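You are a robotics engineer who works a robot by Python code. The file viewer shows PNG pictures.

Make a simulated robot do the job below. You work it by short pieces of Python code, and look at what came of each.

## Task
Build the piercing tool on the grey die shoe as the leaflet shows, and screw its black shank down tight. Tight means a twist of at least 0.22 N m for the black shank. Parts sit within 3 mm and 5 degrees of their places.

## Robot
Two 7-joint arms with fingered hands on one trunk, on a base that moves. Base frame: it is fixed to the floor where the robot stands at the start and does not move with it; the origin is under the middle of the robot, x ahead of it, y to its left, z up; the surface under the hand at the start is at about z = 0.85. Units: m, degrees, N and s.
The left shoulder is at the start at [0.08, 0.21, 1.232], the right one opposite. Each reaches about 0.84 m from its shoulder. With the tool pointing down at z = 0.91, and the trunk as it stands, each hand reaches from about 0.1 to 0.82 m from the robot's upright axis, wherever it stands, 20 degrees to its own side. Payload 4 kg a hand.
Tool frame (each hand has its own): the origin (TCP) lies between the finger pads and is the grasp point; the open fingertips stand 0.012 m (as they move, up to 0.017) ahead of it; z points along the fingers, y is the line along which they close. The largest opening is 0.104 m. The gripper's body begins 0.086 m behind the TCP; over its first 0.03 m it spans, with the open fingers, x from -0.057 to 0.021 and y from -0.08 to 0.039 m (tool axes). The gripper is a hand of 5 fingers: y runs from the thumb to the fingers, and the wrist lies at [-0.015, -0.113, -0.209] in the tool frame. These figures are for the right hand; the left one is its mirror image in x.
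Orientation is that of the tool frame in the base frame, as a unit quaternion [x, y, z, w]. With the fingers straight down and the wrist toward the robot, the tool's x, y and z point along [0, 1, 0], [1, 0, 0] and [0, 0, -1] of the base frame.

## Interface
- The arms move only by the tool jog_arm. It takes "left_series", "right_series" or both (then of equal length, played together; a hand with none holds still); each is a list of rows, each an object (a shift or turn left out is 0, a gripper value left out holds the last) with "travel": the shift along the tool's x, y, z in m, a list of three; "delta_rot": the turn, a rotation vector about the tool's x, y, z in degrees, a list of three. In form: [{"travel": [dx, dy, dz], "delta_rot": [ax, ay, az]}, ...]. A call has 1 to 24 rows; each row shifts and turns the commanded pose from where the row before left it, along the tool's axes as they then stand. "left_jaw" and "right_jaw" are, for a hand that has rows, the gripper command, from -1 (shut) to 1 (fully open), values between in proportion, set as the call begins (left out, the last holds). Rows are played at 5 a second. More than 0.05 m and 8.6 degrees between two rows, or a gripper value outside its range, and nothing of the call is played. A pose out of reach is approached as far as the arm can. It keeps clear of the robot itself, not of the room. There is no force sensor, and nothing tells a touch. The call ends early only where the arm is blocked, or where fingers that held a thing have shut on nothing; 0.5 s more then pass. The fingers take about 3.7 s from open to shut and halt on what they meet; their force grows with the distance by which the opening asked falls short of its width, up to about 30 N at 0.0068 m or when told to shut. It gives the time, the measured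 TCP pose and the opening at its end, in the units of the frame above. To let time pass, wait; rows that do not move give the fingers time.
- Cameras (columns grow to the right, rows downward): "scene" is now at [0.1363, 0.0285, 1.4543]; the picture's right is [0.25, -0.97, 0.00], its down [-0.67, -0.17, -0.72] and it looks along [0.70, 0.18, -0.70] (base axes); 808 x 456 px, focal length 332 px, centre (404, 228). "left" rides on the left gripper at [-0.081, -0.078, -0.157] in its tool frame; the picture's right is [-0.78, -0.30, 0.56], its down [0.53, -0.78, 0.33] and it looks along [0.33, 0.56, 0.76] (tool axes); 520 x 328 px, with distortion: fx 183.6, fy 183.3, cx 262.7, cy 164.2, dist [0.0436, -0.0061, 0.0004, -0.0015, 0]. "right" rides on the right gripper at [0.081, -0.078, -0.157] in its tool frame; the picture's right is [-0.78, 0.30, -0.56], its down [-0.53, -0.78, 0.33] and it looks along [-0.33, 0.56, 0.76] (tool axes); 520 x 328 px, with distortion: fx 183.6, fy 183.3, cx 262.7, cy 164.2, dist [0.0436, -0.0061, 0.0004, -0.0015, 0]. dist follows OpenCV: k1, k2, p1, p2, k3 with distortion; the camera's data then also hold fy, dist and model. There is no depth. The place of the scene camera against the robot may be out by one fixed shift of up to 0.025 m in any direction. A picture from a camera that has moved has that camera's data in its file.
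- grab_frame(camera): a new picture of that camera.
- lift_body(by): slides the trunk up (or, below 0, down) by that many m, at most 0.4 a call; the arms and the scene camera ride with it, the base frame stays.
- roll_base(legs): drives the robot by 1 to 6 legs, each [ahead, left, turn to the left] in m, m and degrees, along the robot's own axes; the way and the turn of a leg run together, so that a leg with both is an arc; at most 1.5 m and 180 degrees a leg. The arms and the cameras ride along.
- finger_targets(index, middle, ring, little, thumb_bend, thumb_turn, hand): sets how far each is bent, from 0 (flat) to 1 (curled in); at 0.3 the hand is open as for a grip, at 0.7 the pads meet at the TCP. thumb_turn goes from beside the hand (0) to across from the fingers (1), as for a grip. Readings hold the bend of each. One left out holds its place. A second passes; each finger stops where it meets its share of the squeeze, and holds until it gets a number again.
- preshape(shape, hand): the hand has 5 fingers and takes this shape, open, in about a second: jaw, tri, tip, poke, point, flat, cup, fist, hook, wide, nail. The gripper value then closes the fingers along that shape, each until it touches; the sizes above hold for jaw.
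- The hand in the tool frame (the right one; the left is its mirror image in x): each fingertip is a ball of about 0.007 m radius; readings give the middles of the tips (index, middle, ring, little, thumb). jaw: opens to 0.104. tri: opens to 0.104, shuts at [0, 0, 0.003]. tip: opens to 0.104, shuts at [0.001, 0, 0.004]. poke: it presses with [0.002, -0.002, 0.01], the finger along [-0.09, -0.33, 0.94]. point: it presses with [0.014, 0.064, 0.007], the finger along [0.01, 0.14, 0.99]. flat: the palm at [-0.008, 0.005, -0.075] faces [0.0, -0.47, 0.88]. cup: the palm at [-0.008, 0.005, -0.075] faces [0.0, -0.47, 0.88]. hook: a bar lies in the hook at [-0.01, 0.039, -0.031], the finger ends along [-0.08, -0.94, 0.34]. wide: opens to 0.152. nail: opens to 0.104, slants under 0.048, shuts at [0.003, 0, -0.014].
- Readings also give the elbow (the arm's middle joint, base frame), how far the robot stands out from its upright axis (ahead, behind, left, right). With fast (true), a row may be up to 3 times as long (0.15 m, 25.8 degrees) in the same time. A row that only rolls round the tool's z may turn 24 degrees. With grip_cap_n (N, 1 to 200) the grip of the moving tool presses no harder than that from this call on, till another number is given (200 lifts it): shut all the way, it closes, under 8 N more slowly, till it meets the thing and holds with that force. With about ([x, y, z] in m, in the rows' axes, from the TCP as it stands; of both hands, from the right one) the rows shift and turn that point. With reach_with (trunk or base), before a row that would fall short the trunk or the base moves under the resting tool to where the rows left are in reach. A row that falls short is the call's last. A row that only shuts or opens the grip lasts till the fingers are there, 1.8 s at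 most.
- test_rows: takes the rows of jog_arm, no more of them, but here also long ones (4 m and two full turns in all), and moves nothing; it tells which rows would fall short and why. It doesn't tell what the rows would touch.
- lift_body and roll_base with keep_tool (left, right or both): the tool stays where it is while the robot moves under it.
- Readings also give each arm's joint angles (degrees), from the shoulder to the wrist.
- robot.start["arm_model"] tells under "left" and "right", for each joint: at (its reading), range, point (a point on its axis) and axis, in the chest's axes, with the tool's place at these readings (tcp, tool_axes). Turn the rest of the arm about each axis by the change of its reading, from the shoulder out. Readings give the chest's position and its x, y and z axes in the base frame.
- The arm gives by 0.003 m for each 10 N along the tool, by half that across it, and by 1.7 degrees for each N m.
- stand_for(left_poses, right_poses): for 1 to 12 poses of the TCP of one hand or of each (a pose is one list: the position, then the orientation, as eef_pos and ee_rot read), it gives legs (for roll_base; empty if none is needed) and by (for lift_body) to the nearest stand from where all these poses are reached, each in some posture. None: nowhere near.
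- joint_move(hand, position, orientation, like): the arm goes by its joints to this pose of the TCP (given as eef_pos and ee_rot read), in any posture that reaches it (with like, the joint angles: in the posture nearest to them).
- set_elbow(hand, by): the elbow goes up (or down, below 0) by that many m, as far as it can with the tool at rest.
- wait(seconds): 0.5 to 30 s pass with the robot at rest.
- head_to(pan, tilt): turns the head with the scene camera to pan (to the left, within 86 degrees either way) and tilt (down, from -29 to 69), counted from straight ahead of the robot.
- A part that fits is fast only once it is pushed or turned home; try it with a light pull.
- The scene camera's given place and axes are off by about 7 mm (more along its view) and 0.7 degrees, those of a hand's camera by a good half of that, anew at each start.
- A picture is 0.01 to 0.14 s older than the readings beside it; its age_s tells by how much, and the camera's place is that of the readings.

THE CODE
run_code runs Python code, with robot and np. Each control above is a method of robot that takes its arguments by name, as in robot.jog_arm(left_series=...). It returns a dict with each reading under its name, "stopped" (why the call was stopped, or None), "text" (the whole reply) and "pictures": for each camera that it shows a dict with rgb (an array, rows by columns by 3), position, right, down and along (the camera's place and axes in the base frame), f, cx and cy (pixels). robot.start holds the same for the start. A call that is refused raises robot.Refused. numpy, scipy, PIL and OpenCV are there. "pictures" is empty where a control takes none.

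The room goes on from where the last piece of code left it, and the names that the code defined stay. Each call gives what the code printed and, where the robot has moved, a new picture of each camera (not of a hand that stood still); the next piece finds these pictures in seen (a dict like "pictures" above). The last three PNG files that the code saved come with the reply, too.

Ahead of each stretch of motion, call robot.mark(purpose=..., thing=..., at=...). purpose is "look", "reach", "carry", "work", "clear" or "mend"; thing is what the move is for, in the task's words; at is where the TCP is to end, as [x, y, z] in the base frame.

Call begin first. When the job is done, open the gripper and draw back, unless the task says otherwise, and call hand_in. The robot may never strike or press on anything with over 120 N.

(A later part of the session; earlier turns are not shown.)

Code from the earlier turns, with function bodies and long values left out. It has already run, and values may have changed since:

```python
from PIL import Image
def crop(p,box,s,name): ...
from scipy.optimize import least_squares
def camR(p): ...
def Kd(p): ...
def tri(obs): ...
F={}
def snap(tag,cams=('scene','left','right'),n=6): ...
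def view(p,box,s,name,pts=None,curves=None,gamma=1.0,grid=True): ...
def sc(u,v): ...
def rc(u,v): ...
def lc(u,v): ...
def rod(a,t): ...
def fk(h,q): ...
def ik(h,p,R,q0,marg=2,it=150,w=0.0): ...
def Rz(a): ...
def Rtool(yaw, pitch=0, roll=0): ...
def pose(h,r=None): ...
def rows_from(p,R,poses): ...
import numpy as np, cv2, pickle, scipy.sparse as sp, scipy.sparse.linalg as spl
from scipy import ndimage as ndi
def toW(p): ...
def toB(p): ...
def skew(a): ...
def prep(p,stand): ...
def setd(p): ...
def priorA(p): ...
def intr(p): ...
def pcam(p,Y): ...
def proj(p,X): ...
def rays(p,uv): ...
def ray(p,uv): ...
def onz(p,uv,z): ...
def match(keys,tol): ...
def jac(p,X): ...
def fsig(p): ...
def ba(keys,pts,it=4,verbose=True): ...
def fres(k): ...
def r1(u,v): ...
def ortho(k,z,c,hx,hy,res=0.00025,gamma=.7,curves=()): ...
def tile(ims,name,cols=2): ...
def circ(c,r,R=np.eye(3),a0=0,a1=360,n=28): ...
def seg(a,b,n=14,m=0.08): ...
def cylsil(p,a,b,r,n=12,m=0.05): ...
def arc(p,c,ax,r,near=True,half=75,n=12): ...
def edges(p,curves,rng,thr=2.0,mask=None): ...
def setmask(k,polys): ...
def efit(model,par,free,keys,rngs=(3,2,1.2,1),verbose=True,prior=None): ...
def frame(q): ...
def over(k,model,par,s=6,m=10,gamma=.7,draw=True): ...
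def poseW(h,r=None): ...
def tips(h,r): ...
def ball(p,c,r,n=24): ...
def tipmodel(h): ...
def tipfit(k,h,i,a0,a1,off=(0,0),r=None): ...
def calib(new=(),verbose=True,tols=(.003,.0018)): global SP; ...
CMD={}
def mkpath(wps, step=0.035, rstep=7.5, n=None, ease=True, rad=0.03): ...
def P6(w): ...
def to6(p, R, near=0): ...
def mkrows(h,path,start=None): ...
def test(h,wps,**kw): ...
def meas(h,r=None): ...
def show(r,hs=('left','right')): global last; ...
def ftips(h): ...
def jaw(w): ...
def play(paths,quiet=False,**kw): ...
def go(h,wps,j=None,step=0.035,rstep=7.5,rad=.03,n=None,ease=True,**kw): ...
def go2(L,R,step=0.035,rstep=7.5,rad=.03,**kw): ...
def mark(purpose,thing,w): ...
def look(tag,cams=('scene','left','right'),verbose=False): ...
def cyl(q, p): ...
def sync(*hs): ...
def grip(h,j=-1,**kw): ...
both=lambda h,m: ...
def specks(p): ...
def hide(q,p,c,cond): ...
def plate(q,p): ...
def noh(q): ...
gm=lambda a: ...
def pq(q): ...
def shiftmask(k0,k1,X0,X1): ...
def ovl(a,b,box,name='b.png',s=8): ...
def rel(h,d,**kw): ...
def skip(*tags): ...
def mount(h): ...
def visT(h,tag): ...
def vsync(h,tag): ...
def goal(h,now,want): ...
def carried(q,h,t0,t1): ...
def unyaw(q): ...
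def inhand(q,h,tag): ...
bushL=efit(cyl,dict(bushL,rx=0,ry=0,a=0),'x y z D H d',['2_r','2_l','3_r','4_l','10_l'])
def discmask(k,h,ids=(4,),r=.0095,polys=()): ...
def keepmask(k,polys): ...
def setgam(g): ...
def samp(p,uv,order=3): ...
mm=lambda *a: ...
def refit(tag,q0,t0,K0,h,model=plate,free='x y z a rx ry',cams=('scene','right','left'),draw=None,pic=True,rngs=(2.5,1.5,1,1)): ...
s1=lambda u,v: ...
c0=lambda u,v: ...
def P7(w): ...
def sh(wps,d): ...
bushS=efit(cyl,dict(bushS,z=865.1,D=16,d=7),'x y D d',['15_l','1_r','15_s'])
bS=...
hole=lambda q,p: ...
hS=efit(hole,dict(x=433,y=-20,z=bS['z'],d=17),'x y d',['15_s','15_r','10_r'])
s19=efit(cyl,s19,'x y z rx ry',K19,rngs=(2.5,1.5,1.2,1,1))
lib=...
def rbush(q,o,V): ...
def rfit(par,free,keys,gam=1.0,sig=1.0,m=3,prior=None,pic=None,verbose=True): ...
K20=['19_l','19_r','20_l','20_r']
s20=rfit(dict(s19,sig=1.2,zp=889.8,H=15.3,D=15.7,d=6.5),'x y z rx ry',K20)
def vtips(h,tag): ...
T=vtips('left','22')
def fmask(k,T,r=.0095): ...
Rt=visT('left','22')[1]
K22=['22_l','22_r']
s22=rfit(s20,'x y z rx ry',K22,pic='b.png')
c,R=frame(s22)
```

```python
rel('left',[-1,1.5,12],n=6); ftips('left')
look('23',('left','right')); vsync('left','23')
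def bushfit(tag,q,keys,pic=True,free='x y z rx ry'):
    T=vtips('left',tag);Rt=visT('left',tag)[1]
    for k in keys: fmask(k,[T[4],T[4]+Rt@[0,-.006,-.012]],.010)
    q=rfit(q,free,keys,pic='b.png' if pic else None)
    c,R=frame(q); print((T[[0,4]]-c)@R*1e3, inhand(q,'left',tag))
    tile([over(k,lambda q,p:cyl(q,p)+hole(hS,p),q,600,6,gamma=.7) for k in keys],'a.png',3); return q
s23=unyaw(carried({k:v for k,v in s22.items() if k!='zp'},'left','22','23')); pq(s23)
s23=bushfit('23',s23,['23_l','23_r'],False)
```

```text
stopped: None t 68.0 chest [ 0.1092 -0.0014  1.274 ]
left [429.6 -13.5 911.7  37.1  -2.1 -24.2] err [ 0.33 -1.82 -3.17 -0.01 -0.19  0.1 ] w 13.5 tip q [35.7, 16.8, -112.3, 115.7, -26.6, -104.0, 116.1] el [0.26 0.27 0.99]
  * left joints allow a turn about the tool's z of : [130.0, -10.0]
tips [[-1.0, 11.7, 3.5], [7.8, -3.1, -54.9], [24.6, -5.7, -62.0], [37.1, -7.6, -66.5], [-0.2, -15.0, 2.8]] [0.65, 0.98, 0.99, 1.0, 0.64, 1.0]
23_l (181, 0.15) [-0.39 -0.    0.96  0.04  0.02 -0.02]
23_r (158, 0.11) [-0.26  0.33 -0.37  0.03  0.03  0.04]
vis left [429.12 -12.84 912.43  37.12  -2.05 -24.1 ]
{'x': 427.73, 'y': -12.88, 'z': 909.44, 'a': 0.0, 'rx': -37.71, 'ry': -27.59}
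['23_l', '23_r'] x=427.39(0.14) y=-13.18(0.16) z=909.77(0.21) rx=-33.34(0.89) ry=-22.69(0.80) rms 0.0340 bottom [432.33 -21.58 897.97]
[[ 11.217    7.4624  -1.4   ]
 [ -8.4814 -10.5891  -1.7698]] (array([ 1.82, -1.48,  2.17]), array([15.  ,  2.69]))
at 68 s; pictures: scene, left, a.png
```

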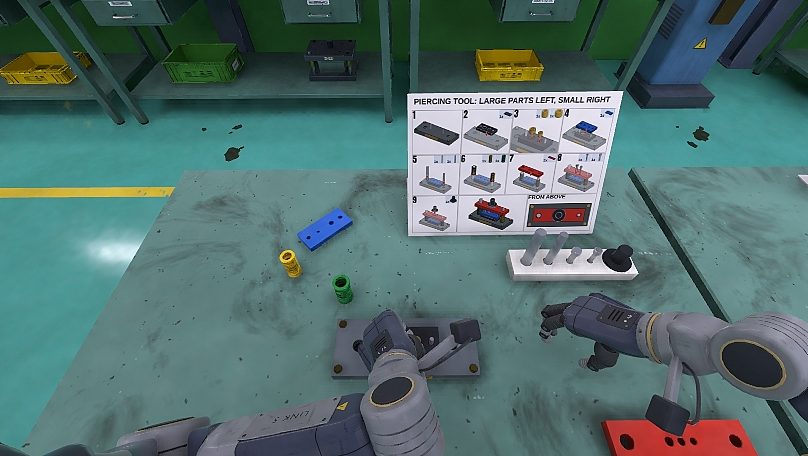

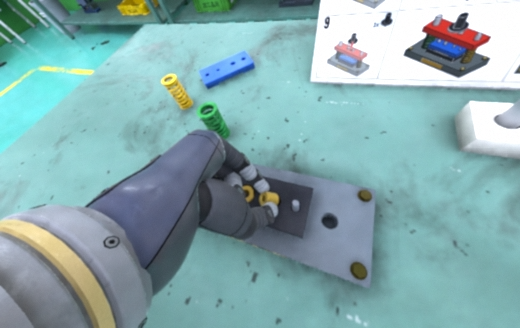

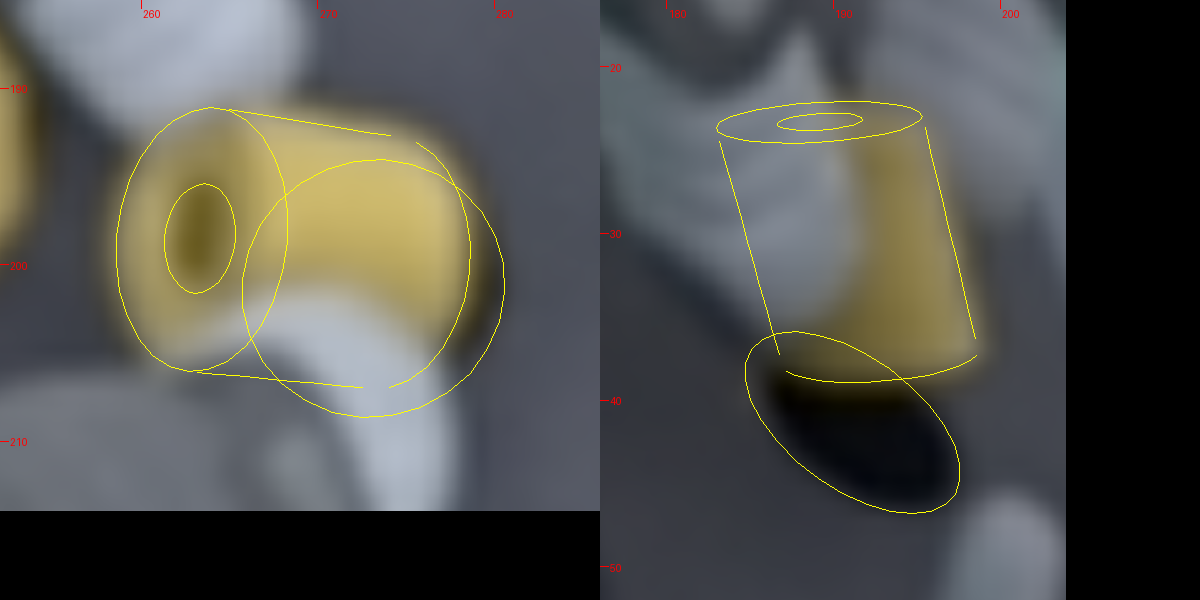

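```python
def upright(h,q,pos,yaw,H=0):
    # TCP pose that puts the part's top at pos with its axis vertical and the hand at this yaw
    c,R=frame(q);p,Rr=P6(CMD[h]);cl=Rr.T@(c-p);ax=Rr.T@R[:,2]
    o=least_squares(lambda x:(Rtool(yaw,*x)@ax)[:2],[0.,0.],x_scale=50,gtol=1e-14);Rt=Rtool(yaw,*o.x)
    return np.r_[np.array(pos)/1e3-Rt@cl,yaw,o.x]
g=upright('left',s23,(433.1,-19.5,910.5),-35); print(g)
mid=(CMD['left']+g)/2+mm(0,0,2.5)
test('left',[mid,g])
go('left',[mid,g],rstep=6.5); ftips('left')
skip('22')
look('24'); vsync('left','24')
s24=unyaw(carried(s23,'left','23','24')); pq(s24)
s24=bushfit('24',s24,['24_l','24_r'])
```

```text
[  0.4329  -0.0222   0.9122 -35.       2.6921  15.1984]
every row is in reach
stopped: None t 71.3 chest [ 0.1096 -0.0014  1.274 ]
left [432.6 -22.7 913.3 -35.    3.   15. ] err [-0.31 -0.47  1.11 -0.02  0.27 -0.17] w 13.5 tip q [21.8, 43.1, -110.2, 117.5, -1.9, -91.4, 58.1] el [0.38 0.3  1.06]
  * left joints allow a turn about the tool's z of : [250.0, -50.0]
tips [[-1.0, 11.7, 3.5], [7.8, -3.1, -54.9], [24.6, -5.7, -62.0], [37.1, -7.6, -66.5], [-0.2, -15.0, 2.8]] [0.65, 0.98, 0.99, 1.0, 0.64, 1.0]
24_s (824, 0.12) [ 0.18  0.17  0.03 -0.    0.    0.  ]
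24_l (89, 0.17) [ 0.3   0.29 -0.25 -0.03  0.01 -0.02]
24_r (150, 0.11) [-0.31  0.3  -0.47  0.03  0.02  0.04]
vis left [433.15 -22.98 912.45 -35.08   2.96  15.04]
{'x': 433.27, 'y': -20.35, 'z': 910.79, 'a': 0.0, 'rx': -0.28, 'ry': -0.12}
['24_l', '24_r'] x=433.58(0.16) y=-20.22(0.13) z=910.51(0.12) rx=-2.47(0.72) ry=0.95(0.87) rms 0.0636 bottom [433.33 -20.88 895.23]
[[  9.2721  -9.5884  -1.3524]
 [-12.2342   6.2695  -1.5196]] (array([ 1.94, -1.34,  2.46]), array([17.32,  2.31]))
at 71 s; pictures: scene, left, b.png, a.png
```

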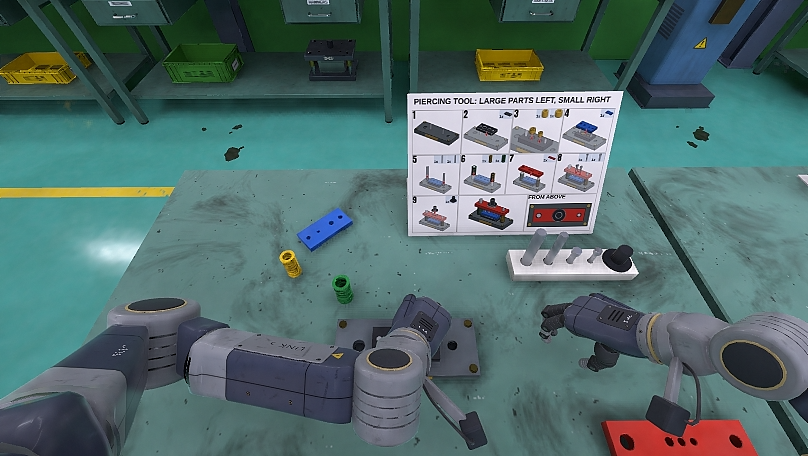

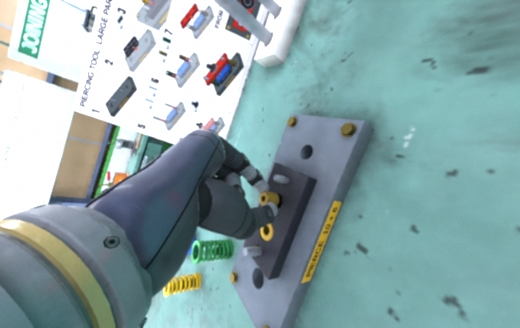

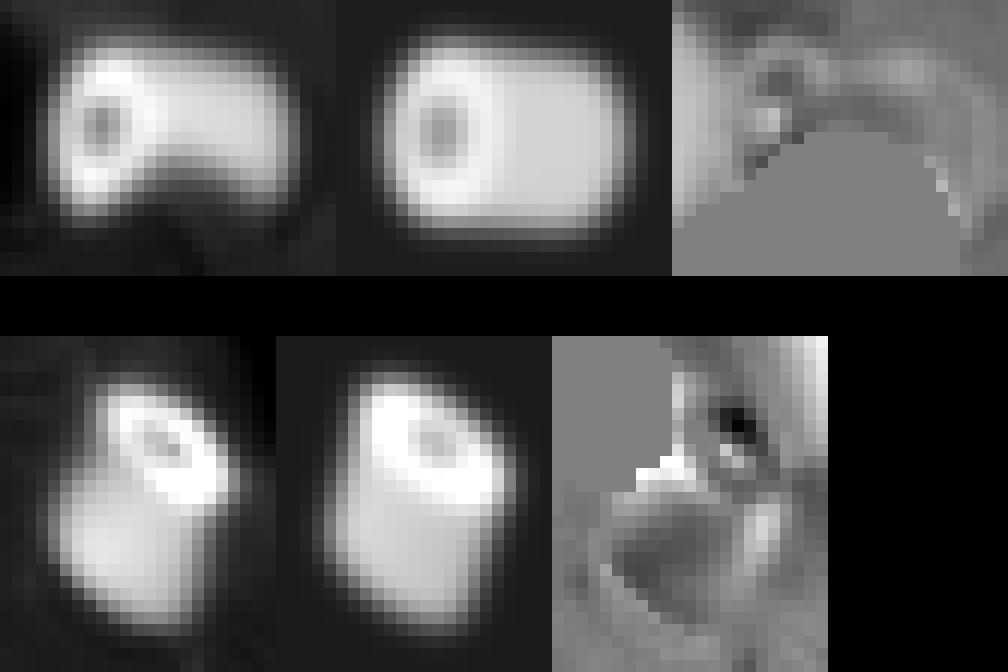

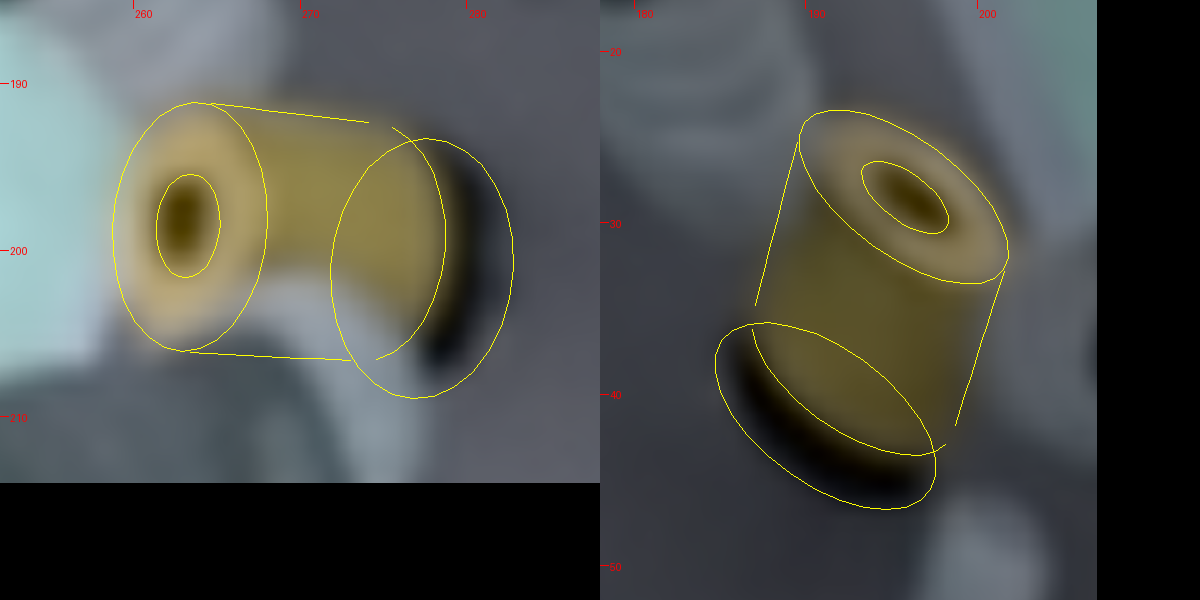

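```python
setgam(1.0)
bigB=dict(bushL,x=433.2,y=16.5,z=889.8,H=.01,sig=1.15,D=22,d=9.8)
for k in ['14_l','15_r','15_s','20_l','20_r','24_r']:
    F[k].pop('mask',None); rfit(dict(bigB,sig=.5 if k[-1]=='s' else 1.15),'x y',[k],m=2)
for k in ['10_s','10_r','15_s','15_r']: efit(hole,hS,'x y d',[k],rngs=(1.5,1,1))
m=F['24_l'].pop('mask')
setmask('24_l',[[(190,120),(240,145),(270,180),(281,195),(281,215),(250,240),(190,245)]])
for k in ['24_l','24_r','20_l','20_r','15_r','15_s']: efit(plate,noh(dict(bS,T=15.3)),'x y a',[k],rngs=(1.5,1,1))
F['24_l']['mask']=m
mdl=lambda q,p:plate(noh(bS),p)+hole(dict(hS,d=16.8),p)+hole(dict(bigB,d=22),p)
tile([over(k,mdl,{},1000,6,gamma=.6) for k in ('24_l','24_r')],'a.png')
```

```text
['14_l'] x=433.09(0.06) y=16.71(0.05) rms 0.0426 bottom [433.09  16.71 889.79]
['15_r'] x=432.88(0.06) y=16.67(0.05) rms 0.0201 bottom [432.88  16.67 889.79]
['15_s'] x=432.76(0.07) y=16.55(0.07) rms 0.0562 bottom [432.76  16.55 889.79]
['20_l'] x=433.06(0.06) y=16.07(0.07) rms 0.0417 bottom [433.06  16.07 889.79]
['20_r'] x=433.02(0.06) y=16.71(0.08) rms 0.0790 bottom [433.02  16.71 889.79]
['24_r'] x=433.31(0.06) y=16.05(0.11) rms 0.5091 bottom [433.31  16.05 889.79]
['10_s'] x=432.50(0.25) y=-19.22(0.22) d=16.81(0.34) | med 0.12 n 29
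['10_r'] x=432.92(0.16) y=-19.90(0.16) d=16.07(0.22) | med 0.06 n 29
['15_s'] x=432.42(0.15) y=-19.47(0.14) d=17.23(0.20) | med 0.07 n 29
['15_r'] x=433.01(0.13) y=-19.96(0.18) d=15.16(0.21) | med 0.05 n 29
['24_l'] x=432.87(0.05) y=-1.36(0.11) a=0.08(0.09) | med 0.11 n 76
['24_r'] x=433.07(0.06) y=-1.60(0.17) a=0.03(0.12) | med 0.11 n 90
['20_l'] x=433.24(0.07) y=-1.20(0.15) a=0.26(0.13) | med 0.11 n 56
['20_r'] x=433.12(0.07) y=-1.55(0.17) a=-0.03(0.14) | med 0.10 n 86
['15_r'] x=433.61(0.08) y=-1.73(0.17) a=-0.05(0.15) | med 0.19 n 83
['15_s'] x=433.22(0.07) y=-1.74(0.10) a=0.29(0.12) | med 0.17 n 96
at 71 s; pictures: a.png
```

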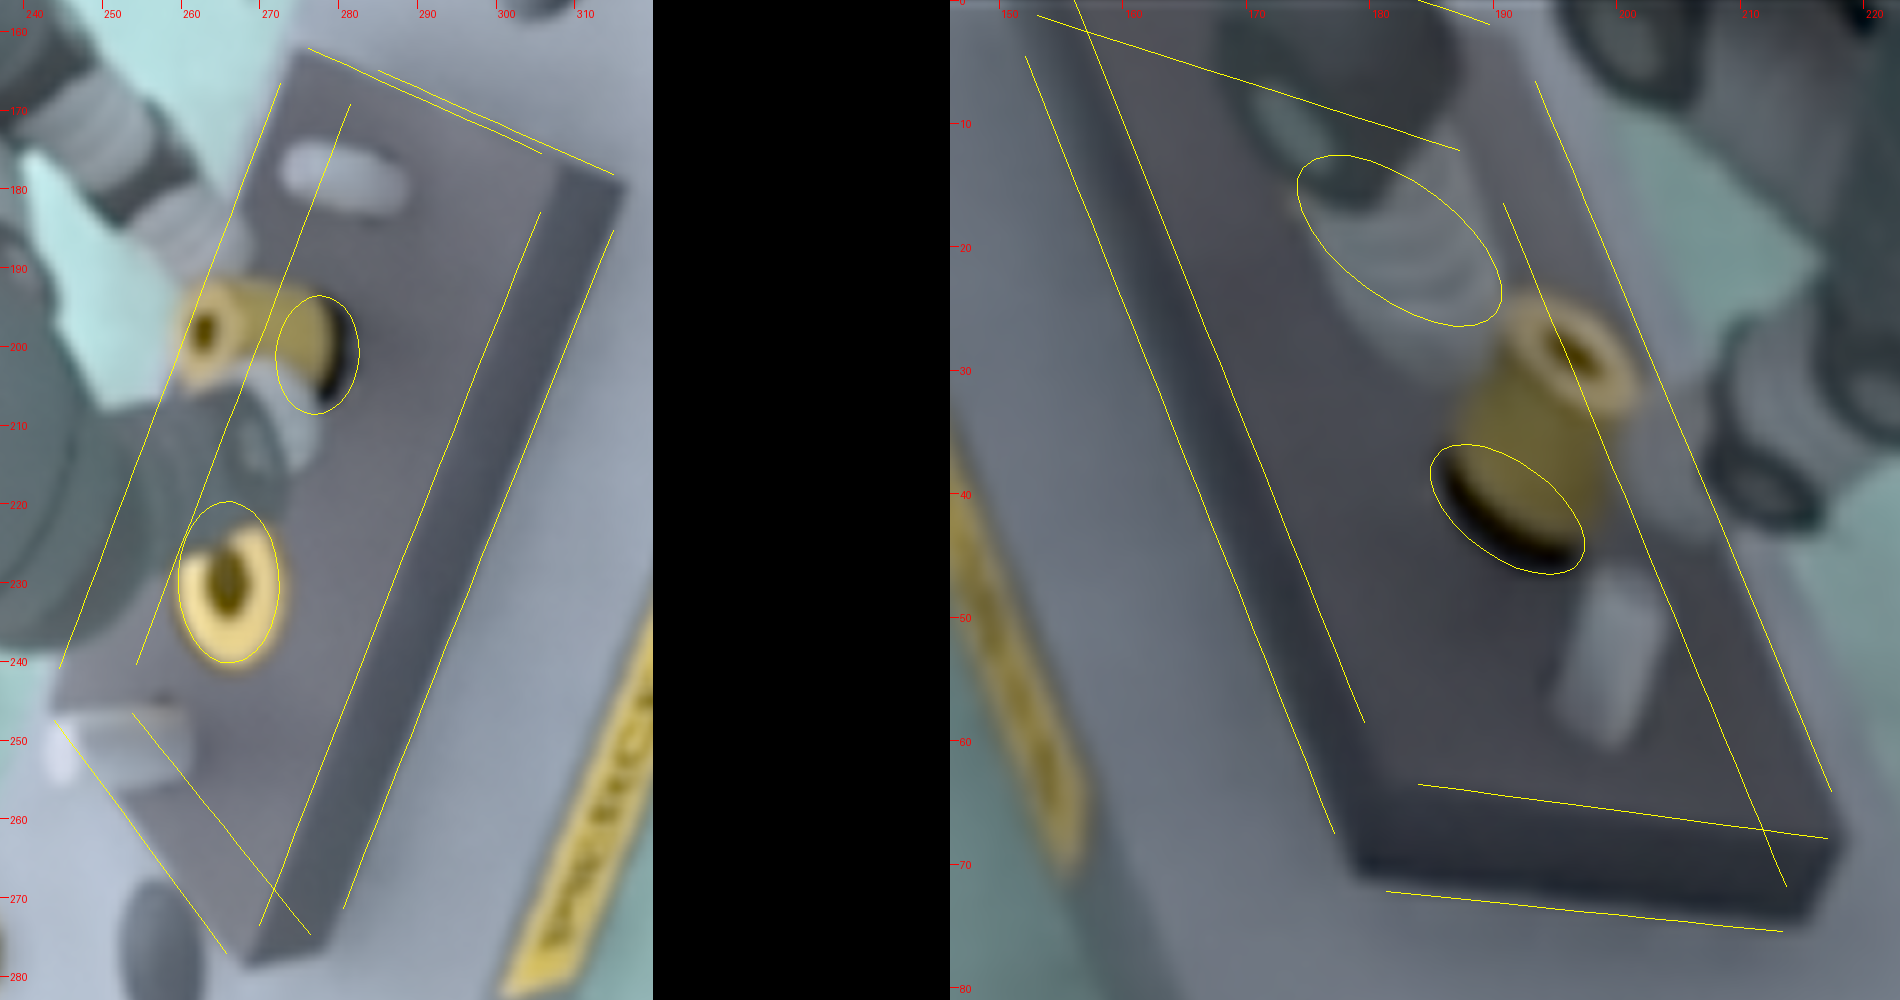

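```python
hS.update(x=433.0,y=-19.55,d=16.8)
g=upright('left',s24,(433.0,-19.55,906.9),-35.08); print(g-CMD['left'])
go('left',[g],n=4,ease=False)
skip('23','24_s')
look('25',('left','right')); vsync('left','25')
s25=unyaw(carried(s24,'left','24','25')); pq(s25)
s25=bushfit('25',s25,['25_l','25_r'],False)
```

```text
[-0.0006  0.0006 -0.0037  0.0043 -0.6509  2.5694]
stopped: None t 72.4 chest [ 0.1095 -0.0014  1.274 ]
left [432.3 -22.8 909.2 -34.7   2.1  17.8] err [-0.29 -0.36  0.49  0.41 -0.21  0.17] w 13.5 tip q [18.7, 42.4, -109.1, 115.8, -2.7, -94.3, 57.6] el [0.38 0.29 1.05]
  * left joints allow a turn about the tool's z of : [250.0, -40.0]
25_l (74, 0.15) [ 0.94 -0.08 -0.02 -0.06  0.03  0.01]
25_r (154, 0.13) [-0.41  0.29 -0.37  0.03  0.02  0.04]
vis left [431.76 -22.61 908.46 -34.76   2.08  17.7 ]
{'x': 432.36, 'y': -19.63, 'z': 906.62, 'a': 0.0, 'rx': 0.2, 'ry': 0.14}
['25_l', '25_r'] x=432.16(0.19) y=-19.63(0.14) z=906.48(0.14) rx=0.74(0.77) ry=-1.01(1.07) rms 0.0662 bottom [432.43 -19.43 891.18]
[[  9.3512  -9.6429  -1.2666]
 [-12.28     6.0445  -1.1487]] (array([ 1.96, -1.44,  2.65]), array([16.28,  1.67]))
at 72 s; pictures: scene, left, a.png
```

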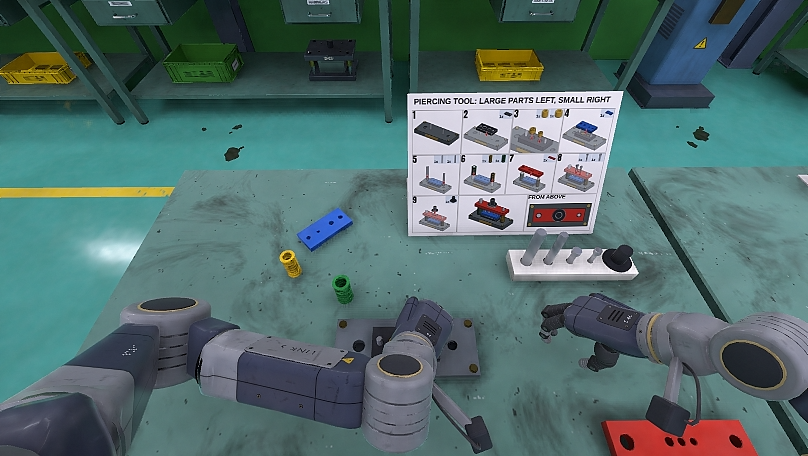

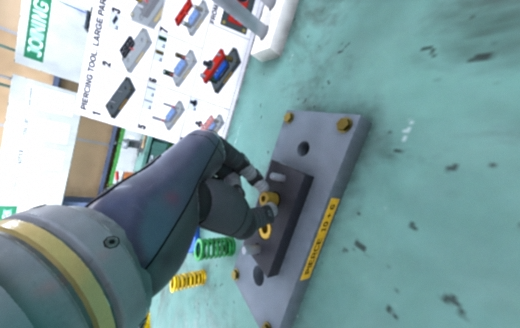

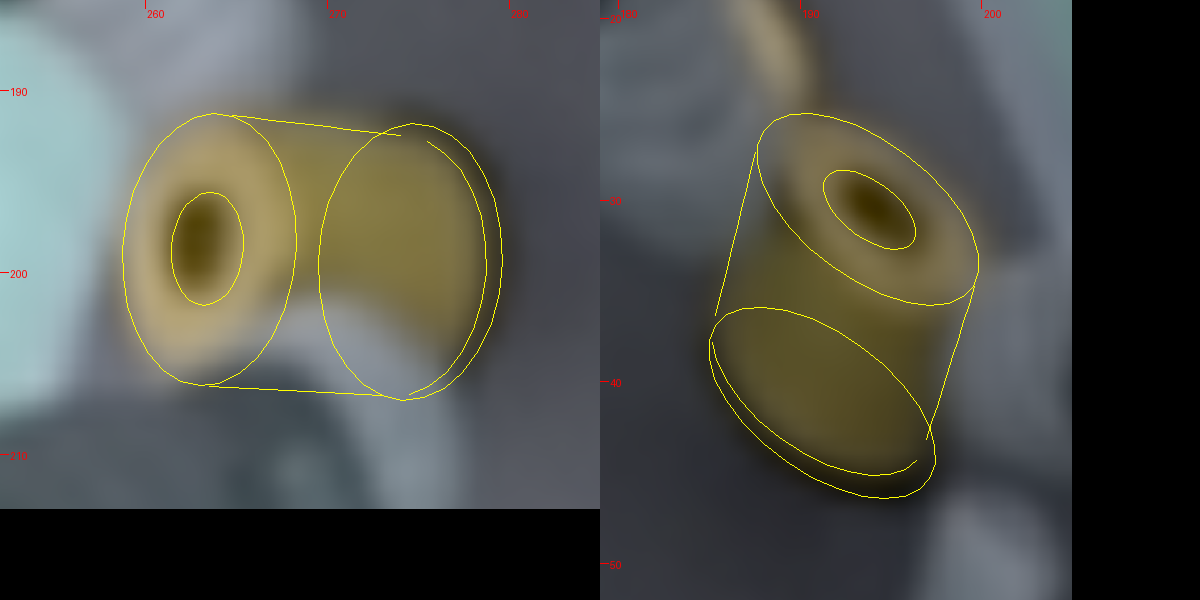

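```python
c=CMD['left']
play({'left':np.array([c+mm(.5,-.1,-.3),c+mm(.5,-.1,-1.5),c+mm(.5,-.1,-3),c+mm(.5,-.1,-4.5),c+mm(.5,-.1,-6)])}); ftips('left')
skip('24')
look('26',('left','right')); vsync('left','26')
s26=unyaw(carried(s25,'left','25','26')); pq(s26)
s26=bushfit('26',dict(s26,zp=889.3),['26_l','26_r'],False)
ovl(F['26_l']['img'],F['25_l']['img'],(245,180,295,220),s=16)
```

```text
stopped: None t 73.8 chest [ 0.1089 -0.0016  1.2741]
left [431.4 -23.3 904.3 -34.8   2.2  17.6] err [-0.85 -0.59  1.84 -0.01  0.11 -0.13] w 12.8 tip q [19.1, 42.2, -109.9, 115.2, -3.1, -93.4, 57.9] el [0.38 0.3  1.06]
  * left joints allow a turn about the tool's z of : [240.0, -50.0]
tips [[-1.0, 11.7, 3.5], [7.4, -2.5, -54.6], [24.6, -5.7, -62.0], [37.1, -7.6, -66.5], [-0.4, -14.5, 2.5]] [0.65, 0.97, 0.99, 1.0, 0.65, 1.0]
26_l (64, 0.18) [-0.83 -0.31  0.19  0.02 -0.01 -0.05]
26_r (153, 0.12) [-0.28  0.38 -0.33  0.02  0.03  0.04]
vis left [431.91 -22.96 903.92 -34.79   2.16  17.63]
{'x': 432.3, 'y': -20.1, 'z': 901.96, 'a': 0.0, 'rx': 0.64, 'ry': -1.04}
['26_l', '26_r'] x=431.84(0.18) y=-21.13(0.12) z=903.38(0.13) rx=5.59(0.66) ry=-5.54(0.92) rms 0.0641 bottom [433.31 -19.64 888.23]
[[  9.5496  -8.8054  -2.7485]
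 [-11.7185   6.5228  -2.0312]] (array([ 1.24, -1.13,  0.92]), array([9.83, 0.81]))
at 74 s; pictures: scene, left, a.png, b.png
```

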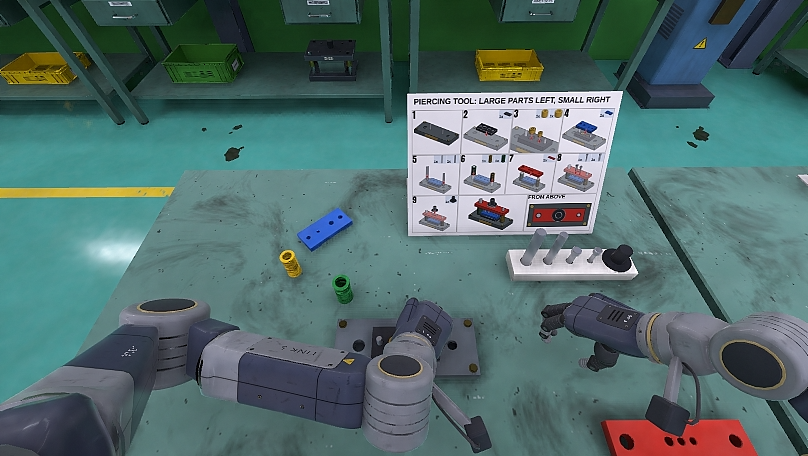

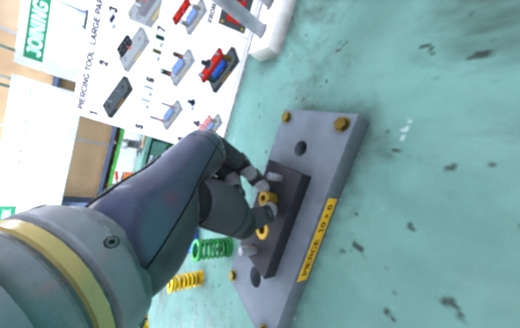

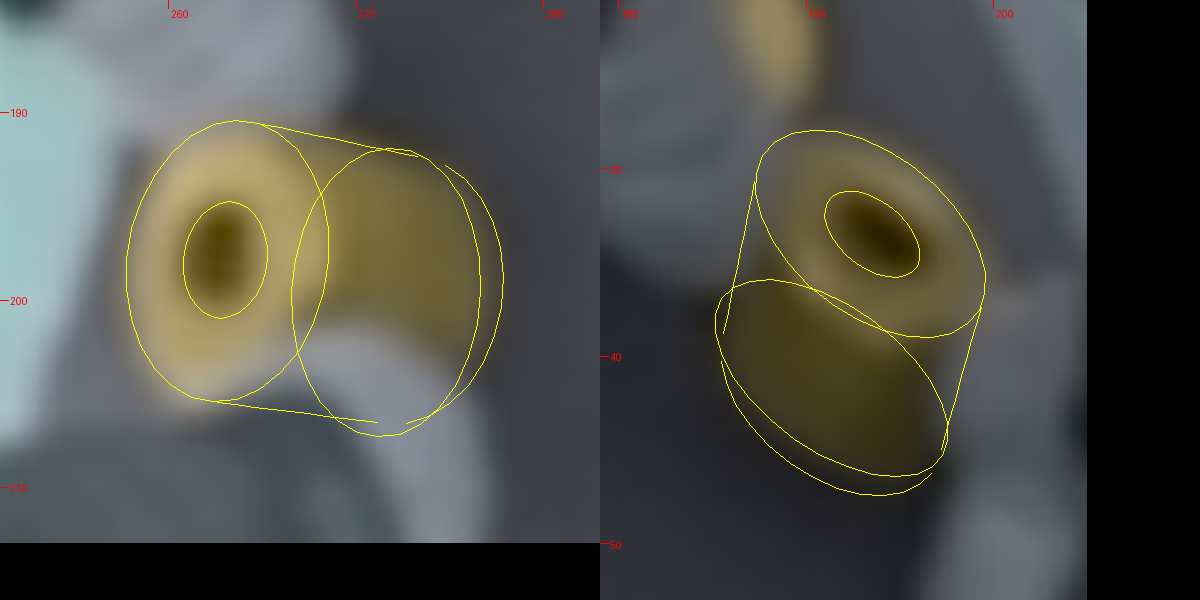

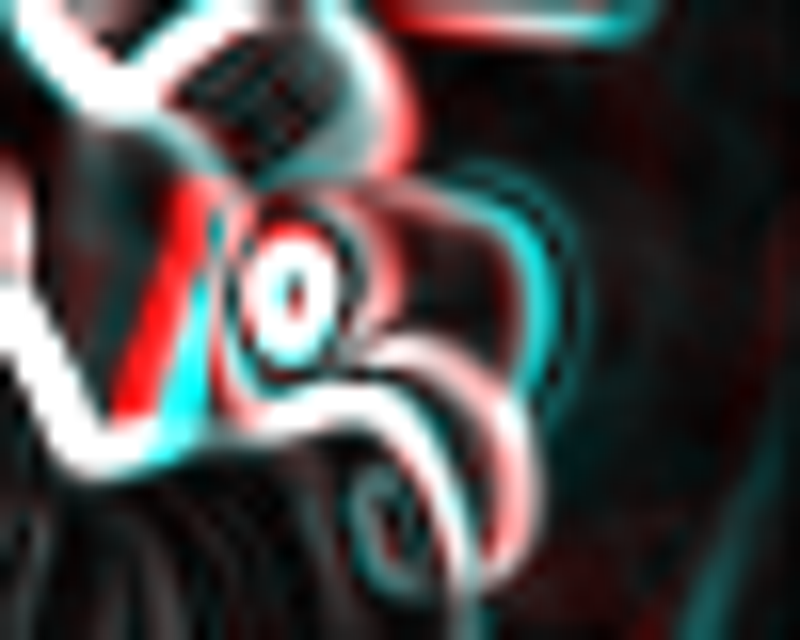

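```python
c=CMD['left']
play({'left':np.array([c+mm(0,0,1.2),c+mm(-.3,-.2,2.2),c+mm(-.7,-.4,2.2)])}); ftips('left')
skip('25')
look('27',('left','right')); vsync('left','27')
s27=unyaw(carried(s26,'left','26','27')); pq(s27)
s27=bushfit('27',s27,['27_l','27_r'],False)
def bore(k,uv):
    a=F[k]['img'];g=ndi.gaussian_filter(a[...,2],.5);u,v=np.round(uv).astype(int);w=g[v-2:v+3,u-2:u+3];j=np.unravel_index(w.argmin(),w.shape);v+=j[0]-2;u+=j[1]-2
    z=ndi.zoom(g[v-3:v+4,u-3:u+4],20,order=3,grid_mode=False);c=z[50:90,50:90];j=np.unravel_index(c.argmin(),c.shape);return np.array([u-3+(j[1]+50)*6/139,v-3+(j[0]+50)*6/139])
for t,q in (('24',s24),('25',s25),('26',s26),('27',s27)):
    X,e=tri([(F[t+k],bore(t+k,proj(t+k,frame(q)[0])[0])) for k in ('_l','_r')]); print(t,X*1e3,np.round(e,2).ravel())
```

```text
stopped: None t 74.9 chest [ 0.1096 -0.0014  1.274 ]
left [432.4 -22.8 905.6 -34.7   2.   17.7] err [ 1.23  0.53 -0.52  0.14 -0.13  0.07] w 14.2 tip q [18.9, 42.1, -109.7, 115.4, -3.2, -93.9, 57.9] el [0.38 0.29 1.06]
  * left joints allow a turn about the tool's z of : [250.0, -50.0]
tips [[-0.9, 12.8, 4.9], [7.5, -2.6, -56.0], [25.0, -5.5, -63.2], [35.8, -7.0, -68.3], [-0.4, -14.5, 2.5]] [0.65, 0.99, 1.0, 1.0, 0.64, 1.0]
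27_l (71, 0.12) [ 0.6  -0.45 -0.04  0.01 -0.    0.06]
27_r (157, 0.13) [-0.36  0.38 -0.36  0.02  0.02  0.04]
vis left [431.29 -22.57 905.11 -34.75   2.1   17.68]
{'x': 431.31, 'y': -20.77, 'z': 904.53, 'a': 0.0, 'rx': 5.67, 'ry': -5.52}
['27_l', '27_r'] x=431.70(0.15) y=-20.20(0.11) z=904.50(0.11) rx=2.35(0.54) ry=-3.63(0.71) rms 0.0918 bottom [432.67 -19.57 889.25]
[[ 10.3405  -9.4302  -4.1393]
 [-12.1575   6.0669  -1.9072]] (array([ 1.91, -1.04,  1.21]), array([13.54,  0.46]))
24 [434.0677 -20.8649 910.8339] [ 0.05  0.01  0.03 -0.03]
25 [431.6344 -20.8303 908.0994] [ 0.21  0.    0.11 -0.14]
26 [431.6953 -22.3946 904.5056] [ 0. -0.  0. -0.]
27 [432.2467 -19.9314 904.1133] [ 0.21 -0.    0.1  -0.14]
at 75 s; pictures: scene, a.png
```

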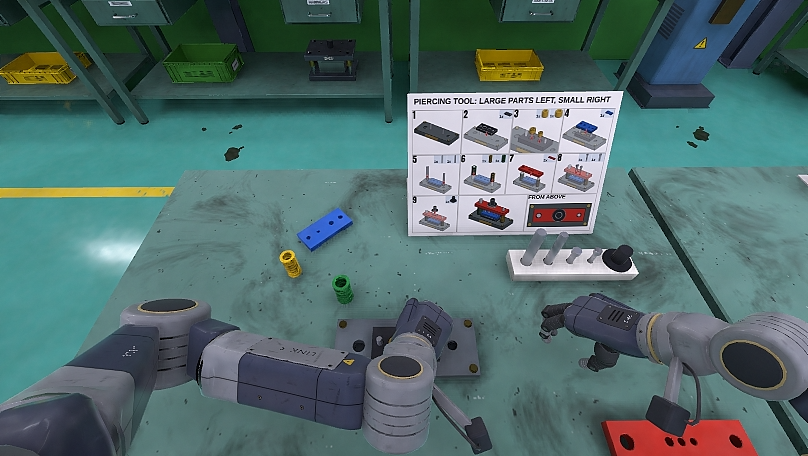

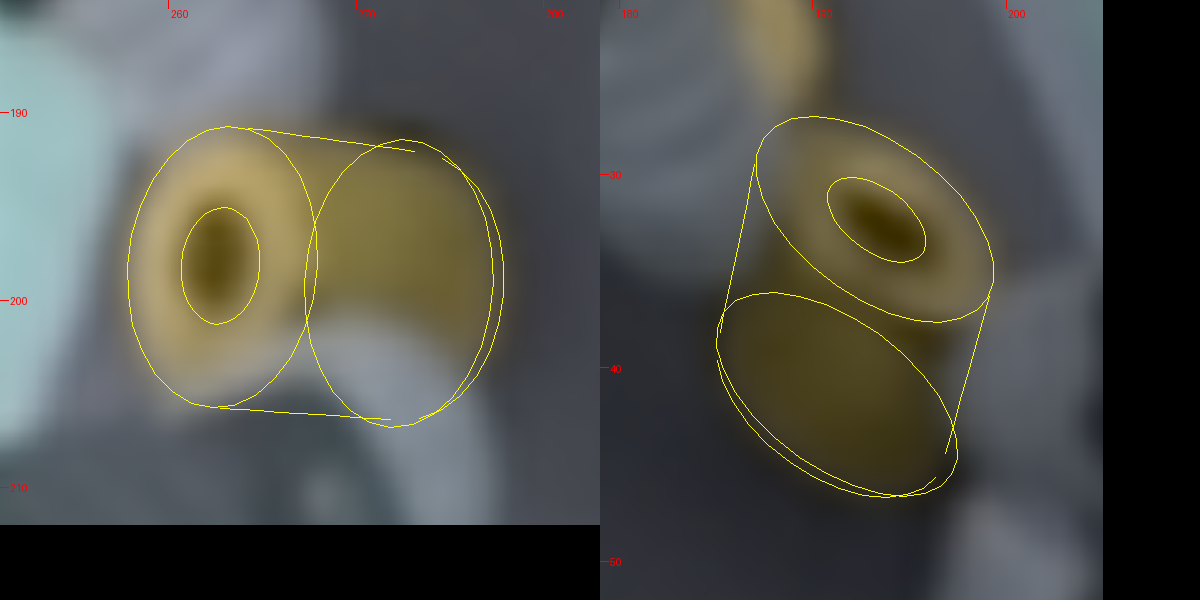

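```python
c=CMD['left']
play({'left':np.array([c+mm(-.4,-.5,0),c+mm(-.4,-.5,-.8),c+mm(-.3,-.3,-1.6),c+mm(.2,0,-2.2),c+mm(.9,.4,-2.8)])}); ftips('left')
skip('26')
look('28',('left','right')); vsync('left','28')
s28=unyaw(carried(s27,'left','27','28')); pq(s28)
s28=bushfit('28',s28,['28_l','28_r'],False)
```

```text
stopped: None t 76.4 chest [ 0.1091 -0.0017  1.2741]
left [431.8 -23.8 903.4 -34.7   2.   17.5] err [-0.42 -1.58  1.09  0.09 -0.06 -0.14] w 13.4 tip q [19.1, 42.1, -109.8, 115.2, -3.1, -93.4, 57.8] el [0.38 0.29 1.05]
  * left joints allow a turn about the tool's z of : [240.0, -50.0]
tips [[-1.4, 11.9, 3.9], [7.8, -2.5, -55.4], [24.5, -4.6, -62.2], [36.7, -6.6, -68.0], [-0.4, -14.5, 2.5]] [0.66, 0.98, 1.0, 1.0, 0.65, 1.0]
28_l (72, 0.16) [-0.34 -0.5  -0.51 -0.01  0.01  0.01]
28_r (159, 0.12) [-0.3   0.38 -0.39  0.03  0.02  0.04]
vis left [431.29 -23.13 903.99 -34.79   2.07  17.56]
{'x': 431.81, 'y': -20.72, 'z': 903.34, 'a': 0.0, 'rx': 2.28, 'ry': -3.54}
['28_l', '28_r'] x=432.04(0.17) y=-20.42(0.12) z=903.07(0.11) rx=1.97(0.62) ry=-4.01(0.87) rms 0.0775 bottom [433.11 -19.89 887.82]
[[  8.8343  -9.828   -3.0843]
 [-12.4779   5.7607  -1.4399]] (array([ 2.27, -0.97,  1.64]), array([13.53, -0.1 ]))
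at 76 s; pictures: scene, a.png
```

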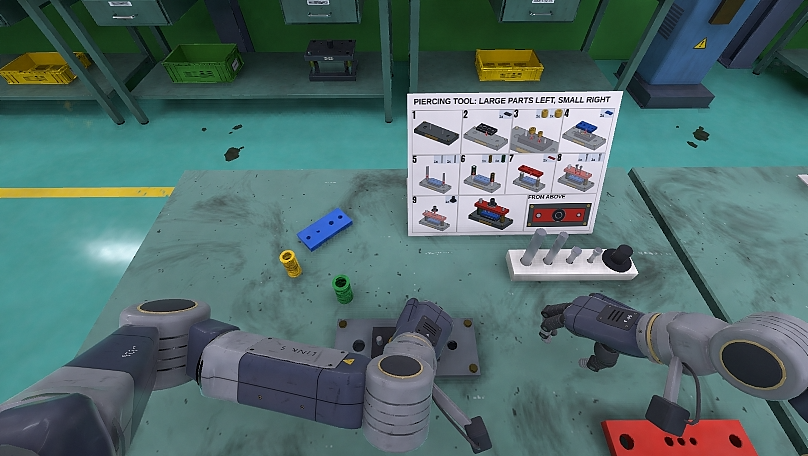

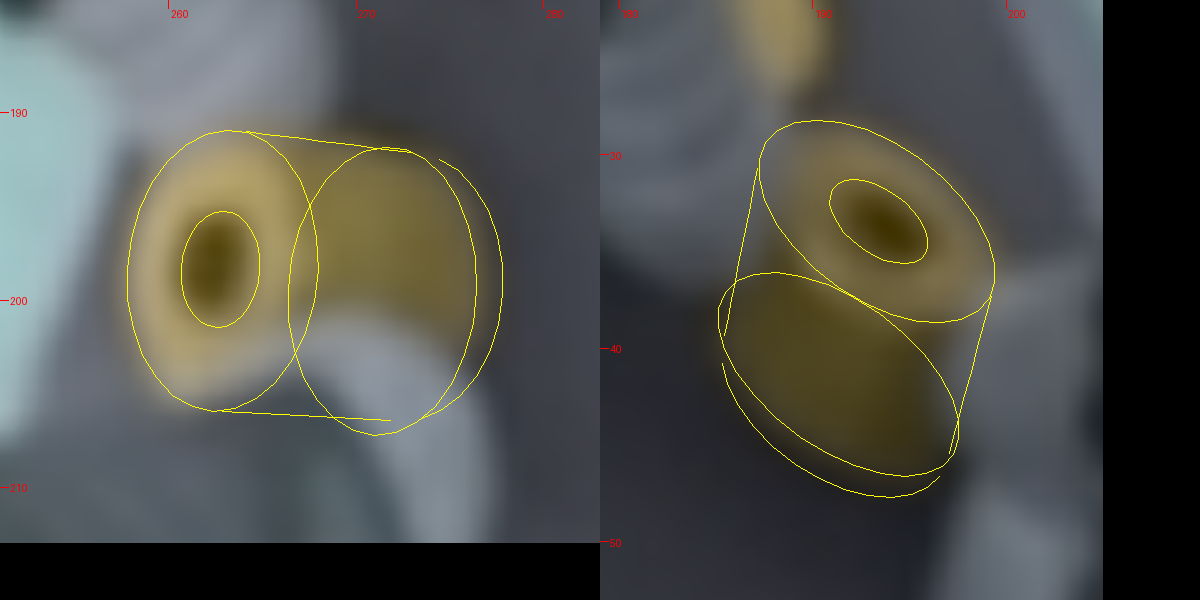

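```python
c=CMD['left']
play({'left':np.array([c+mm(.3,.3,.8),c+mm(1.0,.9,.9),c+mm(1.0,.9,.2)])}); ftips('left')
skip('27')
look('29',('left','right')); vsync('left','29')
s29=unyaw(carried(s28,'left','28','29')); pq(s29)
s29=bushfit('29',s29,['29_l','29_r'],False)
```

```text
stopped: None t 77.5 chest [ 0.1087 -0.0016  1.2741]
left [433.4 -21.3 903.7 -34.8   2.1  17.5] err [ 1.07  0.98 -0.49  0.03  0.06 -0.08] w 9.6 tip q [19.4, 42.2, -109.8, 115.3, -2.9, -93.2, 57.7] el [0.38 0.29 1.06]
  * left joints allow a turn about the tool's z of : [240.0, -50.0]
tips [[-1.4, 11.9, 3.9], [7.9, -2.0, -58.4], [26.0, -4.1, -64.7], [36.8, -5.7, -70.1], [-0.7, -13.2, 2.7]] [0.65, 1.0, 1.0, 1.0, 0.66, 1.0]
29_l (70, 0.17) [ 0.78 -0.43  0.36 -0.03 -0.06 -0.03]
29_r (157, 0.11) [-0.32  0.4  -0.4   0.02  0.03  0.04]
vis left [432.3  -22.23 904.32 -34.8    2.05  17.59]
{'x': 432.98, 'y': -19.56, 'z': 903.44, 'a': 0.0, 'rx': 2.01, 'ry': -4.02}
['29_l', '29_r'] x=433.57(0.16) y=-19.10(0.12) z=902.92(0.11) rx=-3.96(0.56) ry=2.02(0.80) rms 0.0644 bottom [433.04 -20.16 887.67]
[[  8.5997  -9.9693  -2.705 ]
 [-11.867    4.6081  -1.9601]] (array([ 2.73, -0.79,  2.31]), array([21.45,  1.44]))
at 77 s; pictures: scene, left, a.png
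```

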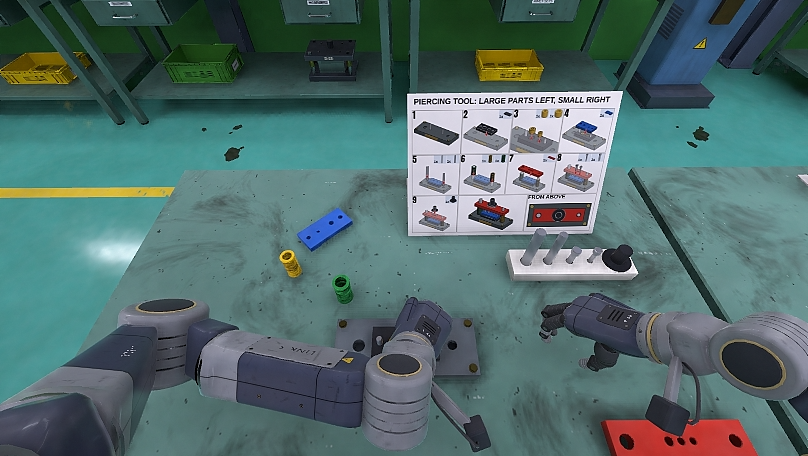

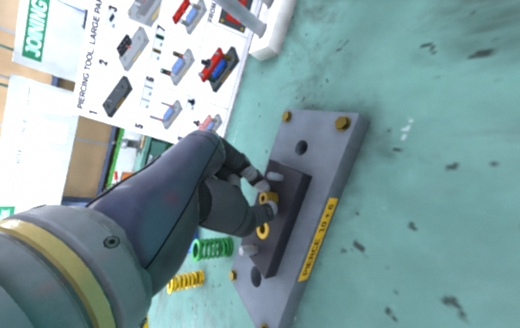

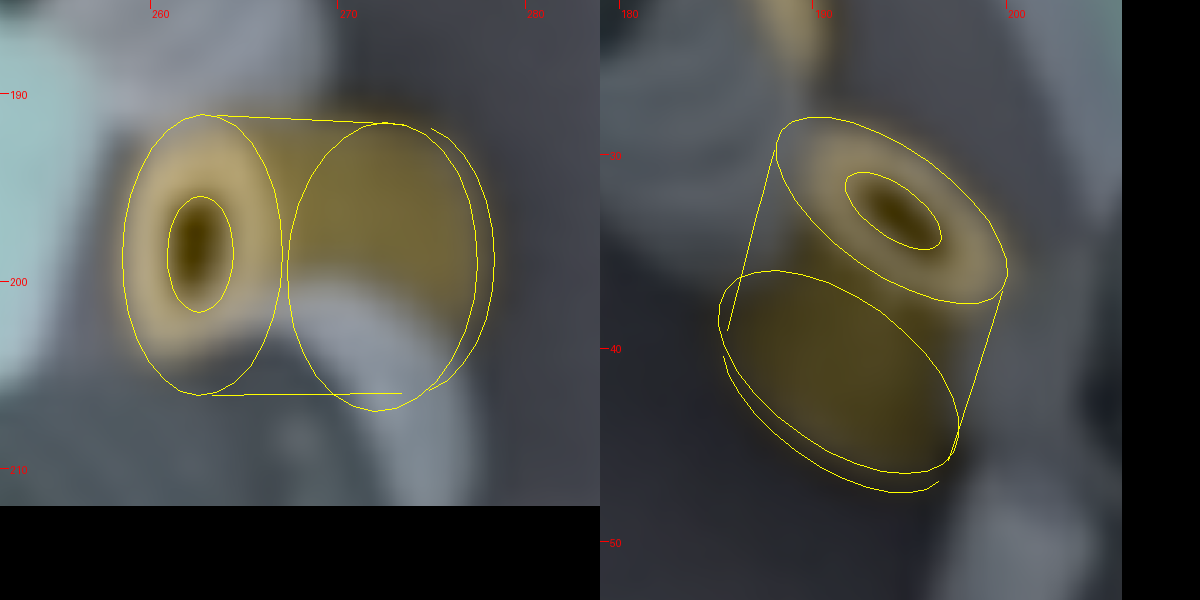

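```python
mark('clear','small brass bush',CMD['left'])
rel('left',[-.3,-.3,.3],n=2,j=jaw(.026)); ftips('left')
skip('28')
look('30',('left','right')); vsync('left','30')
tile([over(k,cyl,dict(s29,z=890,rx=0,ry=0,H=.5),600,18,draw=False) for k in ('30_l','30_r')],'a.png',3)
```

```text
stopped: None t 79.2 chest [ 0.1095 -0.0015  1.2741]
left [433.5 -22.8 903.5 -34.7   2.   17.7] err [ 1.52 -0.28 -1.12  0.06 -0.03  0.12] w 29.1 tip q [19.3, 42.2, -109.8, 115.2, -3.1, -93.4, 57.7] el [0.38 0.29 1.06]
  * left joints allow a turn about the tool's z of : [240.0, -50.0]
tips [[0.2, 21.3, 4.3], [9.0, -3.8, -49.0], [25.0, -7.6, -55.7], [36.2, -8.4, -63.4], [0.9, -22.7, 2.3]] [0.59, 0.94, 0.95, 0.97, 0.59, 1.0]
30_l (69, 0.13) [-0.46 -0.64  0.01  0.02  0.08 -0.06]
30_r (149, 0.11) [-0.35  0.36 -0.4   0.03  0.02  0.04]
vis left [433.21 -21.98 904.09 -34.75   2.11  17.71]
at 79 s; pictures: scene, left, a.png
```

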